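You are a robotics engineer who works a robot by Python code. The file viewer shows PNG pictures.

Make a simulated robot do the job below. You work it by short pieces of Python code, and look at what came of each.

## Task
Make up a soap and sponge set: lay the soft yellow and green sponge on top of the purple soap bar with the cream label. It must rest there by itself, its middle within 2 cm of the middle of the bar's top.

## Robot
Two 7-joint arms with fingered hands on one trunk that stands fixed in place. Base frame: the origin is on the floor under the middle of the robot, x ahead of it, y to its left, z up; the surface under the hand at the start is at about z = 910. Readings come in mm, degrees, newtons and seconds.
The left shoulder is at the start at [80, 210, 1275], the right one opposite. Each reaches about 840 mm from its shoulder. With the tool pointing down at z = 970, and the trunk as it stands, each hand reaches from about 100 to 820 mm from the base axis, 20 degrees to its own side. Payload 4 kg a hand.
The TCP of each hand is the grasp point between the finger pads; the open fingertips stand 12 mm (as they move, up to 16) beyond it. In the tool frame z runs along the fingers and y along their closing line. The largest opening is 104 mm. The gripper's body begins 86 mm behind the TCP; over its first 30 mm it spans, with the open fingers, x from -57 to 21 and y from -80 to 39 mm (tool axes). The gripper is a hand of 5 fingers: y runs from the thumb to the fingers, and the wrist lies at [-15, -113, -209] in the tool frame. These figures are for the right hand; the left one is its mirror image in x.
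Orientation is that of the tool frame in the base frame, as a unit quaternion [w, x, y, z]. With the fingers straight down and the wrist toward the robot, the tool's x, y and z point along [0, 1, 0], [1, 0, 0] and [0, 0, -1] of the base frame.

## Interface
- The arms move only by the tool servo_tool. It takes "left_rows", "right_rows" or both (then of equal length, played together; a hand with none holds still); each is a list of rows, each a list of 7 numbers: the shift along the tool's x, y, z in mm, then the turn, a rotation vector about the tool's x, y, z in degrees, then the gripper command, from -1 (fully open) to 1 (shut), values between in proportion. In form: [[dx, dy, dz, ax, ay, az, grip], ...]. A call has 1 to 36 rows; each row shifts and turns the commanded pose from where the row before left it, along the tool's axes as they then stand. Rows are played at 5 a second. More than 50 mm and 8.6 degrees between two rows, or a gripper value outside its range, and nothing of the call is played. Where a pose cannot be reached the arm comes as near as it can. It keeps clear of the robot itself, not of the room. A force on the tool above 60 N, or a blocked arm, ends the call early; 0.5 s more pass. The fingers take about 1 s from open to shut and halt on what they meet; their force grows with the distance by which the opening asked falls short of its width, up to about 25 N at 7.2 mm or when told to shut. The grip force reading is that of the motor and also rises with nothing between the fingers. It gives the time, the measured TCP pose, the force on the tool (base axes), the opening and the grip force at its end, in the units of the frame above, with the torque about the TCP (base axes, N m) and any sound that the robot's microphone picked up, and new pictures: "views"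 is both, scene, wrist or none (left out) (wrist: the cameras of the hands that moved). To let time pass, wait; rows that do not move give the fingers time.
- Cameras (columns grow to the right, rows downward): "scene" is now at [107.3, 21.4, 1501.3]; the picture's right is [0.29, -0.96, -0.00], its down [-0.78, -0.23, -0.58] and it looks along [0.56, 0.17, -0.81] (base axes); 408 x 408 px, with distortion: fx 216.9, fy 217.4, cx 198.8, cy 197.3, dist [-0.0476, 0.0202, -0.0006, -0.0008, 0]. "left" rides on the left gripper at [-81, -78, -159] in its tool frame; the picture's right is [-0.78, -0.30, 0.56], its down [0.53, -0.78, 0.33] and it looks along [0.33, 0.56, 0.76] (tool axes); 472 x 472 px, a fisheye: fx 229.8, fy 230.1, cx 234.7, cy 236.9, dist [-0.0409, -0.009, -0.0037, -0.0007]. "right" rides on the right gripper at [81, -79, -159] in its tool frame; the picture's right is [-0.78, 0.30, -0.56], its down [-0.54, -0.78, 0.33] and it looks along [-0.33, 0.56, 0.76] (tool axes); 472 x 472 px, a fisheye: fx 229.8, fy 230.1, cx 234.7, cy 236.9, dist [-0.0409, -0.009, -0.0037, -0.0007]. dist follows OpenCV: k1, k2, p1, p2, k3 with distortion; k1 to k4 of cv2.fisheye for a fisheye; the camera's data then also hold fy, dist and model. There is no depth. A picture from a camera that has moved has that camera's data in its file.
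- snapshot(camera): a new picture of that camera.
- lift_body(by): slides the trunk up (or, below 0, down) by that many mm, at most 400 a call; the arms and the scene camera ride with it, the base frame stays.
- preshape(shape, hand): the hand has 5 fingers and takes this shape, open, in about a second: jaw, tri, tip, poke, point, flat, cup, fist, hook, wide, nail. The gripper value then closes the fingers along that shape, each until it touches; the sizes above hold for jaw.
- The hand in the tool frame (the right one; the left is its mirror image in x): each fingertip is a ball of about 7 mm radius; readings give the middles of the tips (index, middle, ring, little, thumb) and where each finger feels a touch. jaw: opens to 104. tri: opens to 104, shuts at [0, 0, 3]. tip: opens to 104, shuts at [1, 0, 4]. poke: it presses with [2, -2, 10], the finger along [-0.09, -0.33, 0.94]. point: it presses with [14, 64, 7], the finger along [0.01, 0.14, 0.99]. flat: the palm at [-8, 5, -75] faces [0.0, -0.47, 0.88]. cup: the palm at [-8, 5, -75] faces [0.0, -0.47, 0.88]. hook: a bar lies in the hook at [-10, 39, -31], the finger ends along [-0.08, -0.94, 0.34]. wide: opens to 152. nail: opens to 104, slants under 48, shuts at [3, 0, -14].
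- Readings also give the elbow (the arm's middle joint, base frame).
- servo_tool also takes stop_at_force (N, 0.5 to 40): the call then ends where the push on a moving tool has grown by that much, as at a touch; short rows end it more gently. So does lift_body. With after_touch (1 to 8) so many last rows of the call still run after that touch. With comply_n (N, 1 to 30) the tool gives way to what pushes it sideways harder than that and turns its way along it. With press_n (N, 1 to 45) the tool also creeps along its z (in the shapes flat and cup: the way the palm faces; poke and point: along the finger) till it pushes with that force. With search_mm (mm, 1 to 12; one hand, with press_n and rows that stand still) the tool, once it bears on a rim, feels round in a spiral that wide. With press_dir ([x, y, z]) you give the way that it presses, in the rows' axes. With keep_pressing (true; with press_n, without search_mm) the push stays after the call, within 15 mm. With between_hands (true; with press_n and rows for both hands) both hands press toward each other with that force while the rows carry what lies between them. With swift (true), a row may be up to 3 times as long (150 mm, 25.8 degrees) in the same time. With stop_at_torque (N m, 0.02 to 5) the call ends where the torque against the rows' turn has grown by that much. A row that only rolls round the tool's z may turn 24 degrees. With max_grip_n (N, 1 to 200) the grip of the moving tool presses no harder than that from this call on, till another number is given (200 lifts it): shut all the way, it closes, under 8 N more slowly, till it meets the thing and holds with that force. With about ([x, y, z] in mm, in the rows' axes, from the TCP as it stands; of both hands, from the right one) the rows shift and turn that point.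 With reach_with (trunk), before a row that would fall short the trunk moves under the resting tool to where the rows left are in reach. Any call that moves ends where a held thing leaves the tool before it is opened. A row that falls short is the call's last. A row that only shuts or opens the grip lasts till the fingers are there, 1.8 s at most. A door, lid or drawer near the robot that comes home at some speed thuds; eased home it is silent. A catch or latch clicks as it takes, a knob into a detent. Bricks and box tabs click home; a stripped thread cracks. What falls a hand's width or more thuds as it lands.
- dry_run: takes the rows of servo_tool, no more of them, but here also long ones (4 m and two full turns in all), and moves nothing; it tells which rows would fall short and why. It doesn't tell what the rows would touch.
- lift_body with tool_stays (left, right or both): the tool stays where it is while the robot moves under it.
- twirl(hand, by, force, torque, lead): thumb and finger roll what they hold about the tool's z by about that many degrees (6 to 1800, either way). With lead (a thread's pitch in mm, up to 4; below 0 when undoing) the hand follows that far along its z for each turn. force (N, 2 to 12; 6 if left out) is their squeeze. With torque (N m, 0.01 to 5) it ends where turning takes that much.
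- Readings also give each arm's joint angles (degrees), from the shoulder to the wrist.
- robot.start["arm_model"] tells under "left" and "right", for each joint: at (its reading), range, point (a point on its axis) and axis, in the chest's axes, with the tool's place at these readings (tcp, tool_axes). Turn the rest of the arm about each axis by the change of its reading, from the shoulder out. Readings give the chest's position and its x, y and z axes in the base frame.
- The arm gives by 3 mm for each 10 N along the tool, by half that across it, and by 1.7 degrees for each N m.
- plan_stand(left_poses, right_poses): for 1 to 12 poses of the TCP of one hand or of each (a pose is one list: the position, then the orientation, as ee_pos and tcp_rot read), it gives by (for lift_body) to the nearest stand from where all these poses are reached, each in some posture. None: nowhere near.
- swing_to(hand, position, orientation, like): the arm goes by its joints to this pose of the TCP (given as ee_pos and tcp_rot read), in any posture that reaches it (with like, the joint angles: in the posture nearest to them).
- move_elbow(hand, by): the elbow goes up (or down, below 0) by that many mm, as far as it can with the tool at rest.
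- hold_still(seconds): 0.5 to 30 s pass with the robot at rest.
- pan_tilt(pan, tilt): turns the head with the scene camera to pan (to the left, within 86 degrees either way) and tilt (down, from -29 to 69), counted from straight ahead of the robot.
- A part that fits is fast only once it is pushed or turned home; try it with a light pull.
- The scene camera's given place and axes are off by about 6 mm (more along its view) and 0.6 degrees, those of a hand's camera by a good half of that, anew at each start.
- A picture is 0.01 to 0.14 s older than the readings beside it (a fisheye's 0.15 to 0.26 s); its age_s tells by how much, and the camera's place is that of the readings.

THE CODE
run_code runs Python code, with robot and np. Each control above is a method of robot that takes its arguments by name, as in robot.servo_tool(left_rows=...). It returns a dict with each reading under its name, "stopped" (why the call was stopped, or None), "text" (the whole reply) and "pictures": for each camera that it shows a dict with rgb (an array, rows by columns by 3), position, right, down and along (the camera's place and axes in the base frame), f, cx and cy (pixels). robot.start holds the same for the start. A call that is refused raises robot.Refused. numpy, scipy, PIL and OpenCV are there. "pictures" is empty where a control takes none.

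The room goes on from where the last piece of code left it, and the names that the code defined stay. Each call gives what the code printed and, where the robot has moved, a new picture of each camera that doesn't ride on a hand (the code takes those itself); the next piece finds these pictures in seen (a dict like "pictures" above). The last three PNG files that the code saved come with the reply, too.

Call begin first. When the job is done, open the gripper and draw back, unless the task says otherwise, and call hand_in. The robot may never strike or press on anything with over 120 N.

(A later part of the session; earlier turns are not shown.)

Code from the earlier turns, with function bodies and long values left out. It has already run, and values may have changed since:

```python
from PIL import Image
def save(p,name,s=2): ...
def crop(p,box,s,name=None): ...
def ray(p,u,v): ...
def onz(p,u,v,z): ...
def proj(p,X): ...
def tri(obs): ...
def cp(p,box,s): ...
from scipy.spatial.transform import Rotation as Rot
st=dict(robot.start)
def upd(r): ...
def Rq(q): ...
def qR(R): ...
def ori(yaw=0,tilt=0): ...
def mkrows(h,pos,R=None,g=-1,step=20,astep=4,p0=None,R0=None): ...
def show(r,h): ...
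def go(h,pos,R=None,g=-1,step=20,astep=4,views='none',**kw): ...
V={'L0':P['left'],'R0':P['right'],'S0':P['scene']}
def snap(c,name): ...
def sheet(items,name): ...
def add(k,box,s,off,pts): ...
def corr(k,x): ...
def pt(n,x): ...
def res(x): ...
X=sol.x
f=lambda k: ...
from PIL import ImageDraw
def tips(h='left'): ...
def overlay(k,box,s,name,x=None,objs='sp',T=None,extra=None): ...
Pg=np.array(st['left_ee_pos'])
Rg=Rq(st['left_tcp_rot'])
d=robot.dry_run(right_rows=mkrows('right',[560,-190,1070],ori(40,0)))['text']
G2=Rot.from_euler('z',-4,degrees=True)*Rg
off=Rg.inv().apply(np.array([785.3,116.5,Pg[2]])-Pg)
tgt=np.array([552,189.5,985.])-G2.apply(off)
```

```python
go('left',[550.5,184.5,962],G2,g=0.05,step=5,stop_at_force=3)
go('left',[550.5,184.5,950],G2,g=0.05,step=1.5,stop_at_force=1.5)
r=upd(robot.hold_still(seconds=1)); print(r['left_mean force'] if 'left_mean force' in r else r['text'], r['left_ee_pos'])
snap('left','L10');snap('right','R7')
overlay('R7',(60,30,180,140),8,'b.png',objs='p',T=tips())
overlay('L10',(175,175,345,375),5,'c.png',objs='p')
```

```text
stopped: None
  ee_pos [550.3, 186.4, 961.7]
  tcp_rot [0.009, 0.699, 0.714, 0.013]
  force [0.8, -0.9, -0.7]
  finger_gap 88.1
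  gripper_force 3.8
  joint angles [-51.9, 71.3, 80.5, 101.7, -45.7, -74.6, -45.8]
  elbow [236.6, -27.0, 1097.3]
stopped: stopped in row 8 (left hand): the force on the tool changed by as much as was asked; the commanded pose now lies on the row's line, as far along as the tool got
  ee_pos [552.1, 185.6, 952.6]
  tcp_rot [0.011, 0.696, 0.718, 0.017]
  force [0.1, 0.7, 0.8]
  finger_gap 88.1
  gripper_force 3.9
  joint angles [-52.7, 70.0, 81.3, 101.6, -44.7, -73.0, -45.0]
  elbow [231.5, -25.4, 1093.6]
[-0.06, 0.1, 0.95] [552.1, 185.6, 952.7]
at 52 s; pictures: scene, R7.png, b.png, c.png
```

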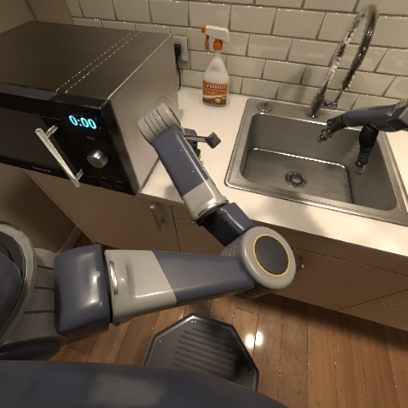

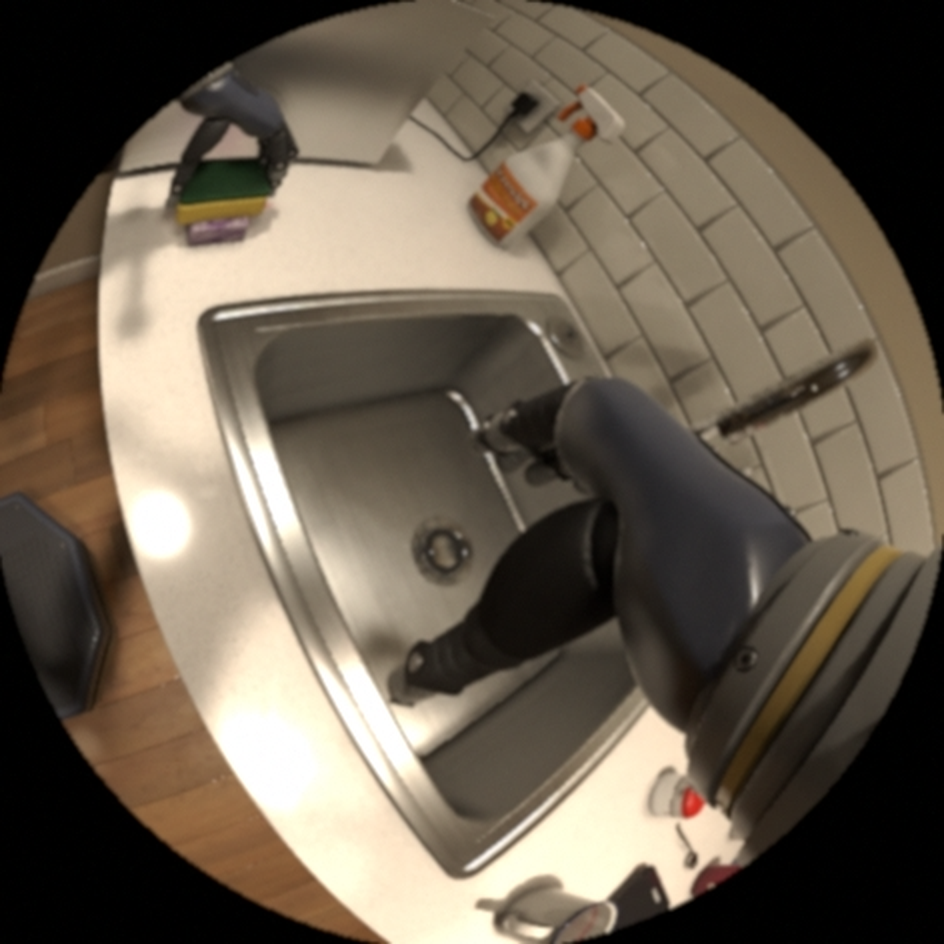

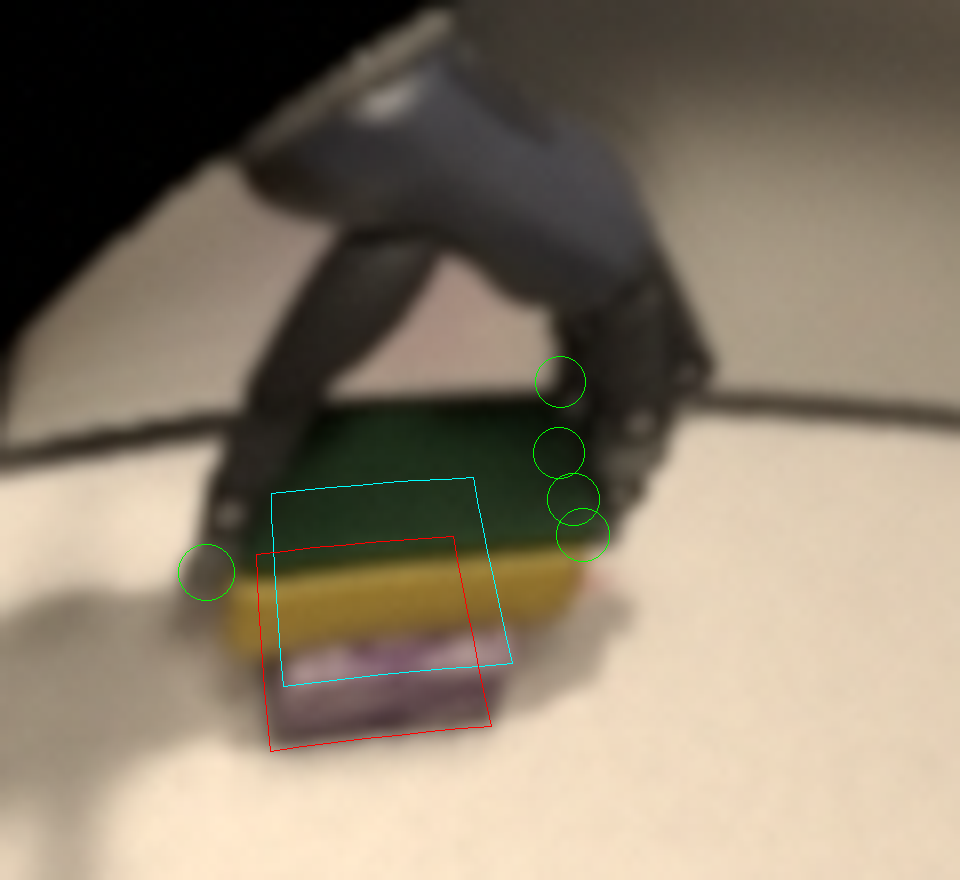

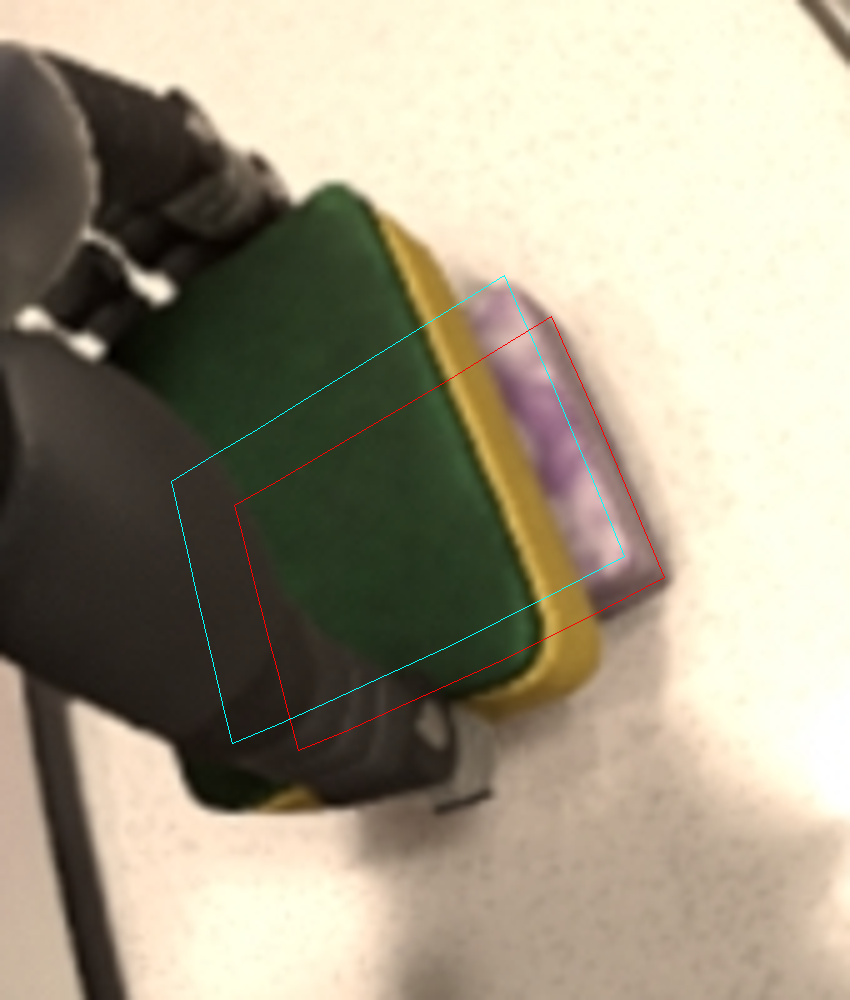

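```python
r=upd(robot.servo_tool(left_rows=[[0,0,0,0,0,0,g] for g in [-0.1,-0.2,-0.25,-0.3,-0.35,-0.4,-0.45,-0.5,-0.55,-0.6,-0.6]],views='none')); show(r,'left')
p=np.array(st['left_ee_pos'])
go('left',p+[0,-2,60],None,g=-0.6,step=6)
snap('left','L11');snap('right','R8');
```

```text
stopped: None
  ee_pos [552.2, 185.6, 952.3]
  tcp_rot [0.011, 0.696, 0.718, 0.018]
  force [-0.5, 0.3, 0.0]
  finger_gap 119.9
  gripper_force 0.1
  joint angles [-52.7, 70.0, 81.4, 101.6, -44.6, -72.9, -45.0]
  elbow [236.1, -25.0, 1087.5]
stopped: None
  ee_pos [549.7, 184.0, 1013.9]
  tcp_rot [0.011, 0.696, 0.718, 0.018]
  force [-0.2, 0.7, -0.7]
  finger_gap 119.9
  gripper_force 0.1
  joint angles [-51.0, 76.8, 74.1, 102.2, -52.4, -79.3, -44.1]
  elbow [249.1, -29.4, 1122.1]
at 59 s; pictures: scene, L11.png, R8.png
```

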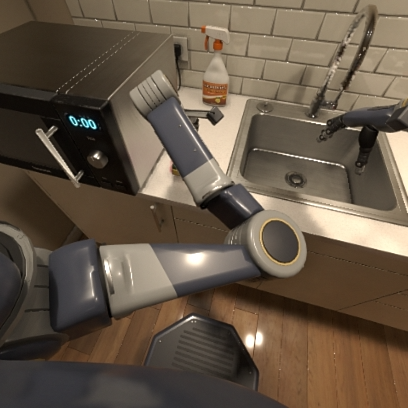

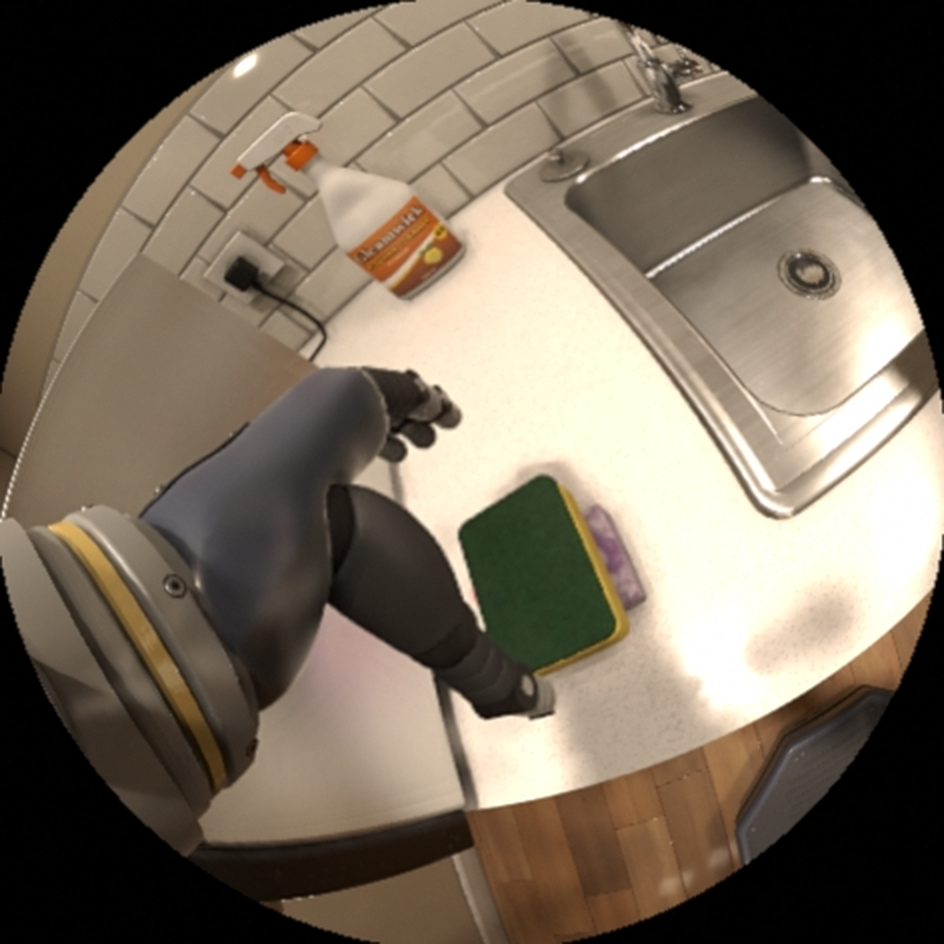

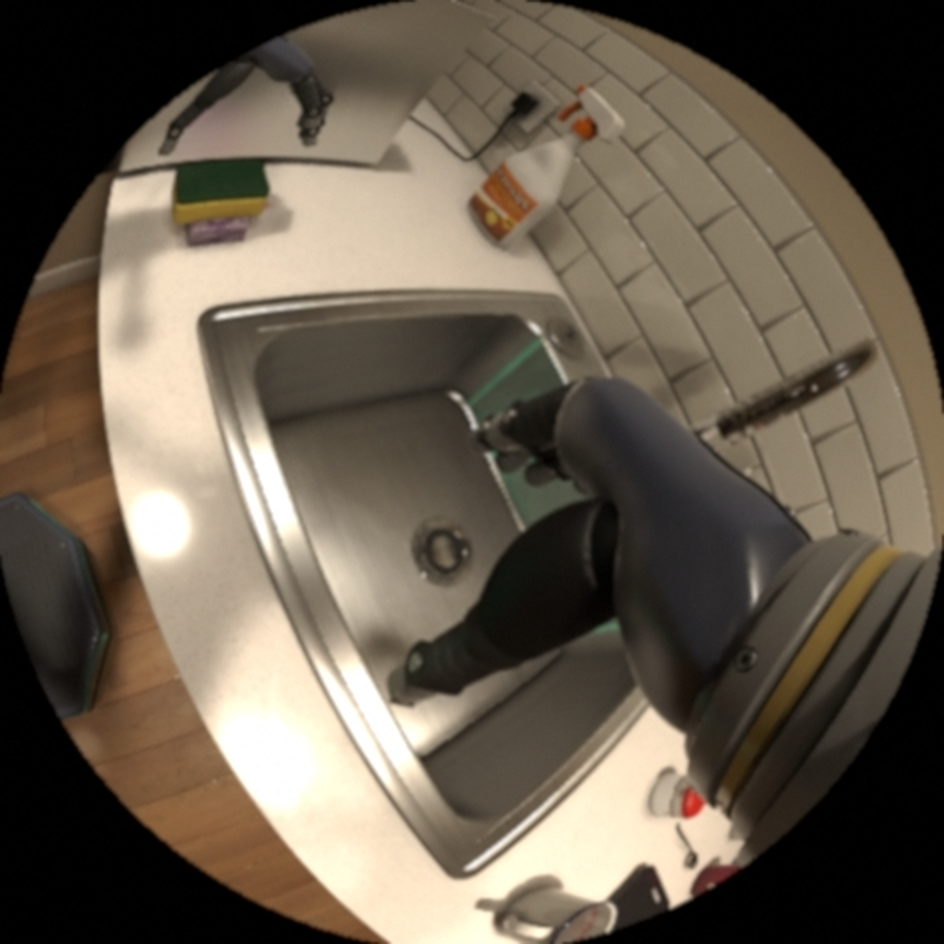

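```python
go('left',[550,135,1090],None,g=-0.6,step=12)
r=upd(robot.lift_body(by=80)); print(r['stopped'],r['left_ee_pos'],r['right_ee_pos'])
r=upd(robot.servo_tool(left_rows=[[0,0,0,0,0,0,-1]]*3,views='none'))
robot.hold_still(seconds=5)
snap('left','L12');snap('right','R9');snap('scene','S2')
Xf=X.copy(); Xf[18:24]=[X[24],X[25],1.5,X[21],X[22],X[29]+27]
def ov2(k,name,half,s):
    c=proj(corr(k,X),[X[24],X[25],945])[0].astype(int); box=(c[0]-half,c[1]-half,c[0]+half,c[1]+half)
    p=corr(k,X); im=crop(V[k],box,s); d=ImageDraw.Draw(im)
    t=lambda Q:[tuple((q-box[:2]+0.5)*s) for q in proj(p,Q)]
    for o,col in [('s','cyan'),('p','red')]:
        cc=[pt(o+n+'t',Xf) for n in ['FL','FR','NR','NL','FL']]
        for a,b in zip(cc,cc[1:]): d.line(t(np.linspace(a,b,8)),fill=col)
    return im
ims=[ov2('L11','',70,4),ov2('L12','',40,7),ov2('R9','',40,7),ov2('S2','',40,7)]
o=Image.new('RGB',(1120,1120))
for j,i in enumerate(ims): o.paste(i,((j%2)*560,(j//2)*560))
o.save('a.png')
```

```text
stopped: None
  ee_pos [552.0, 135.7, 1091.2]
  tcp_rot [0.011, 0.696, 0.718, 0.018]
  force [-0.2, -0.2, -0.2]
  finger_gap 119.9
  gripper_force 0.0
  joint angles [-54.9, 84.9, 63.7, 97.6, -64.5, -84.5, -34.8]
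  elbow [235.8, -41.9, 1161.1]
None [552.4, 136.3, 1169.1] [560.5, -189.1, 1151.9]
at 70 s; pictures: scene, R9.png, S2.png, a.png
```

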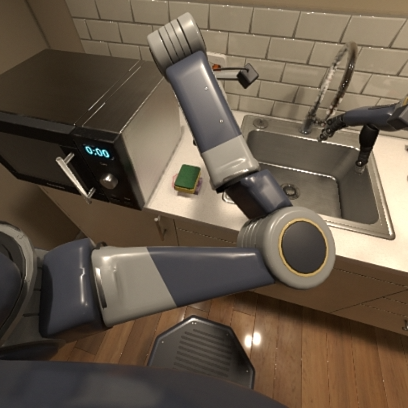

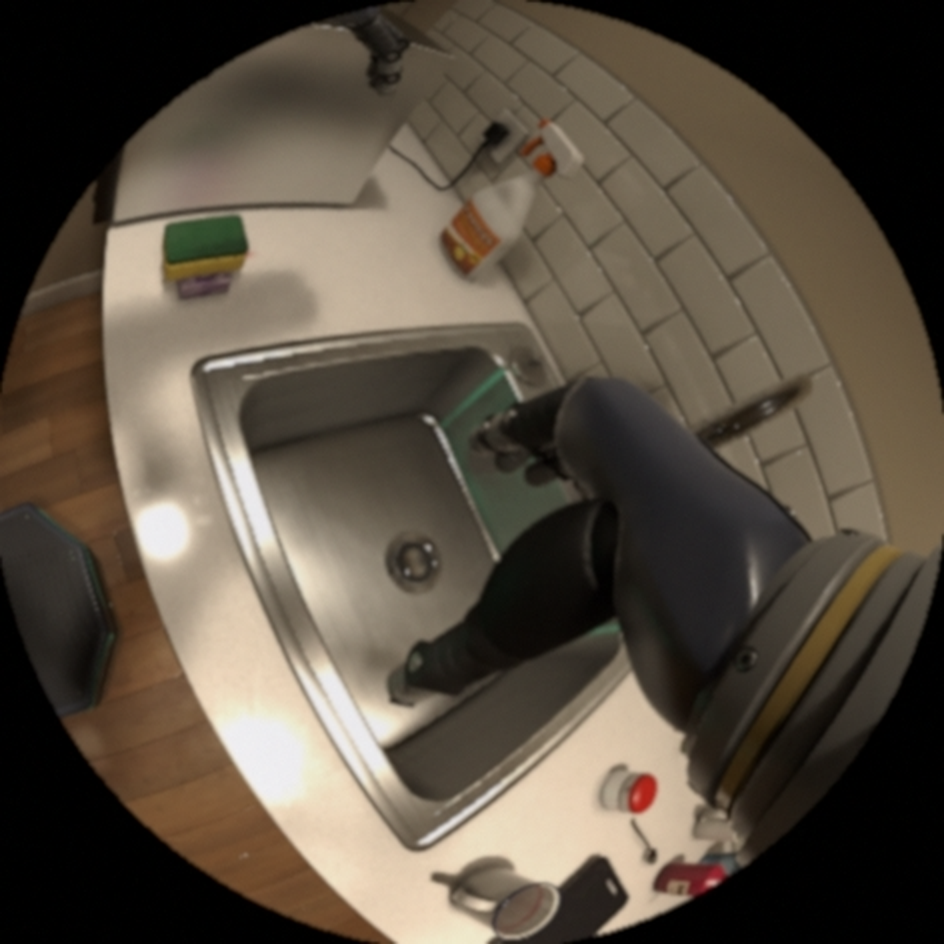

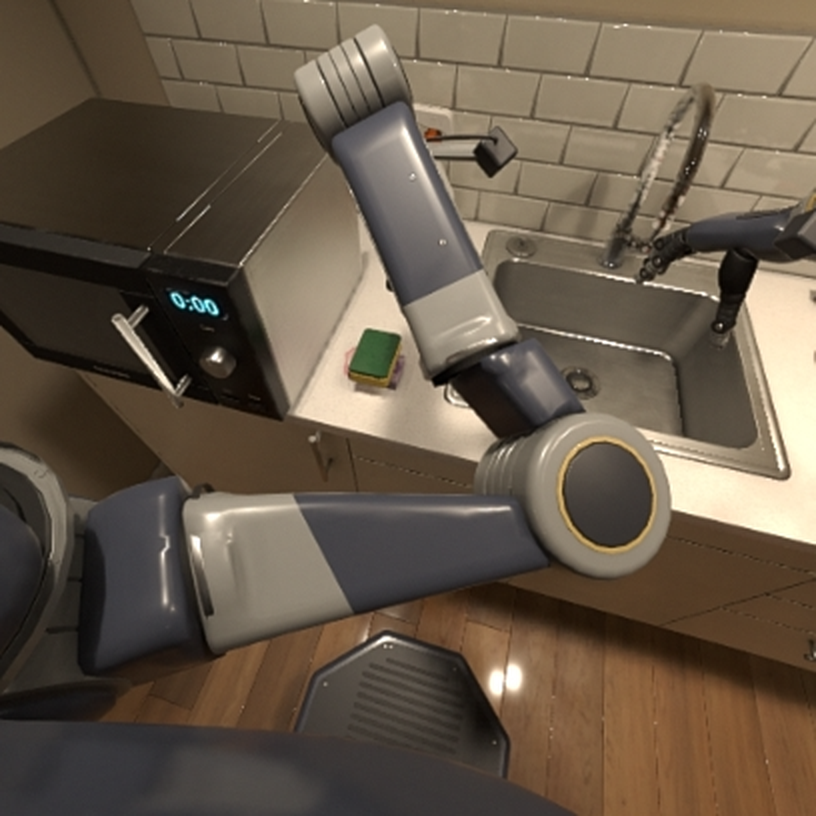

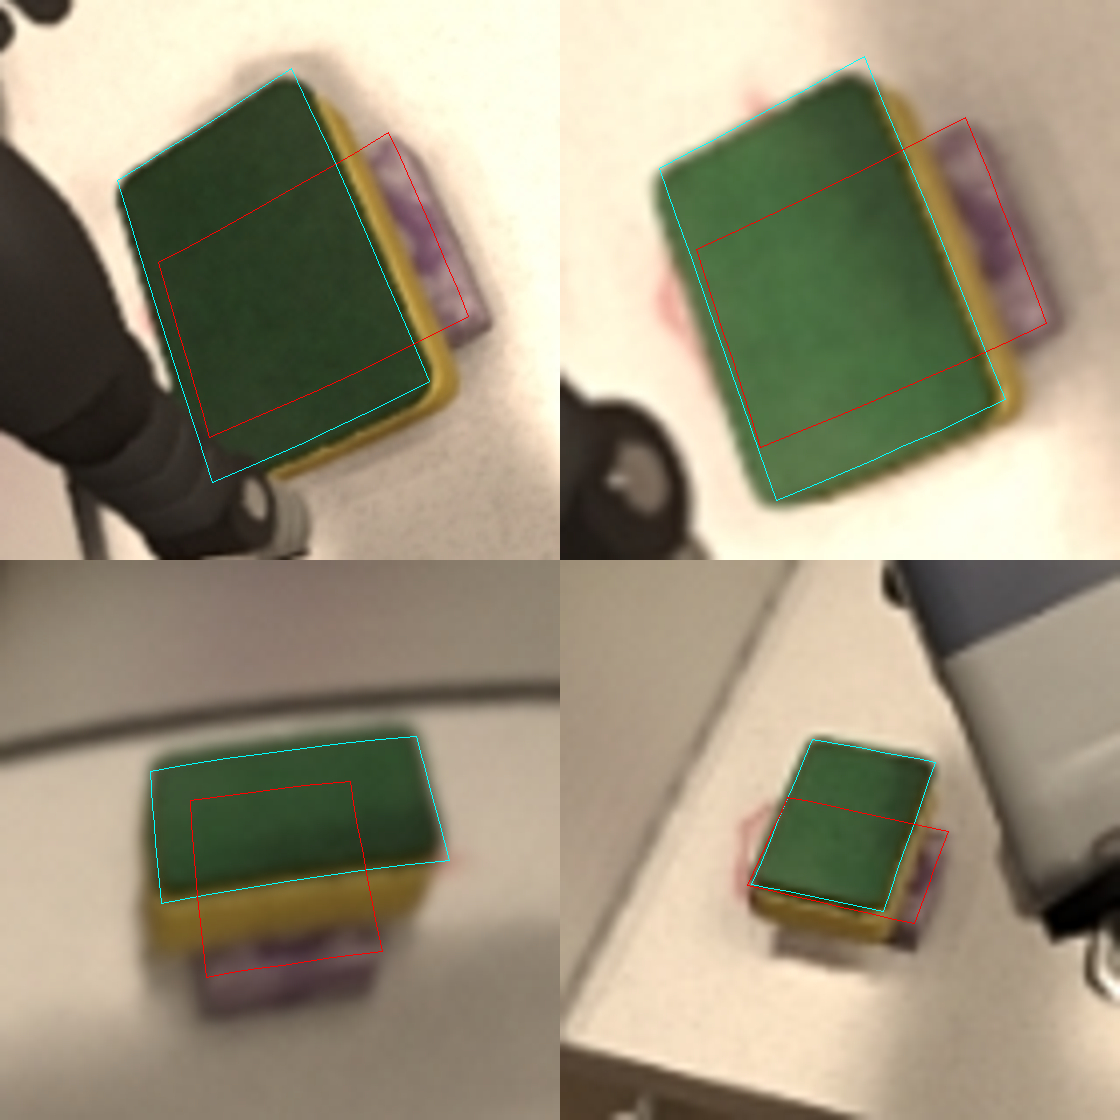

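Request:
hand_in()

```text
Handed in.
```

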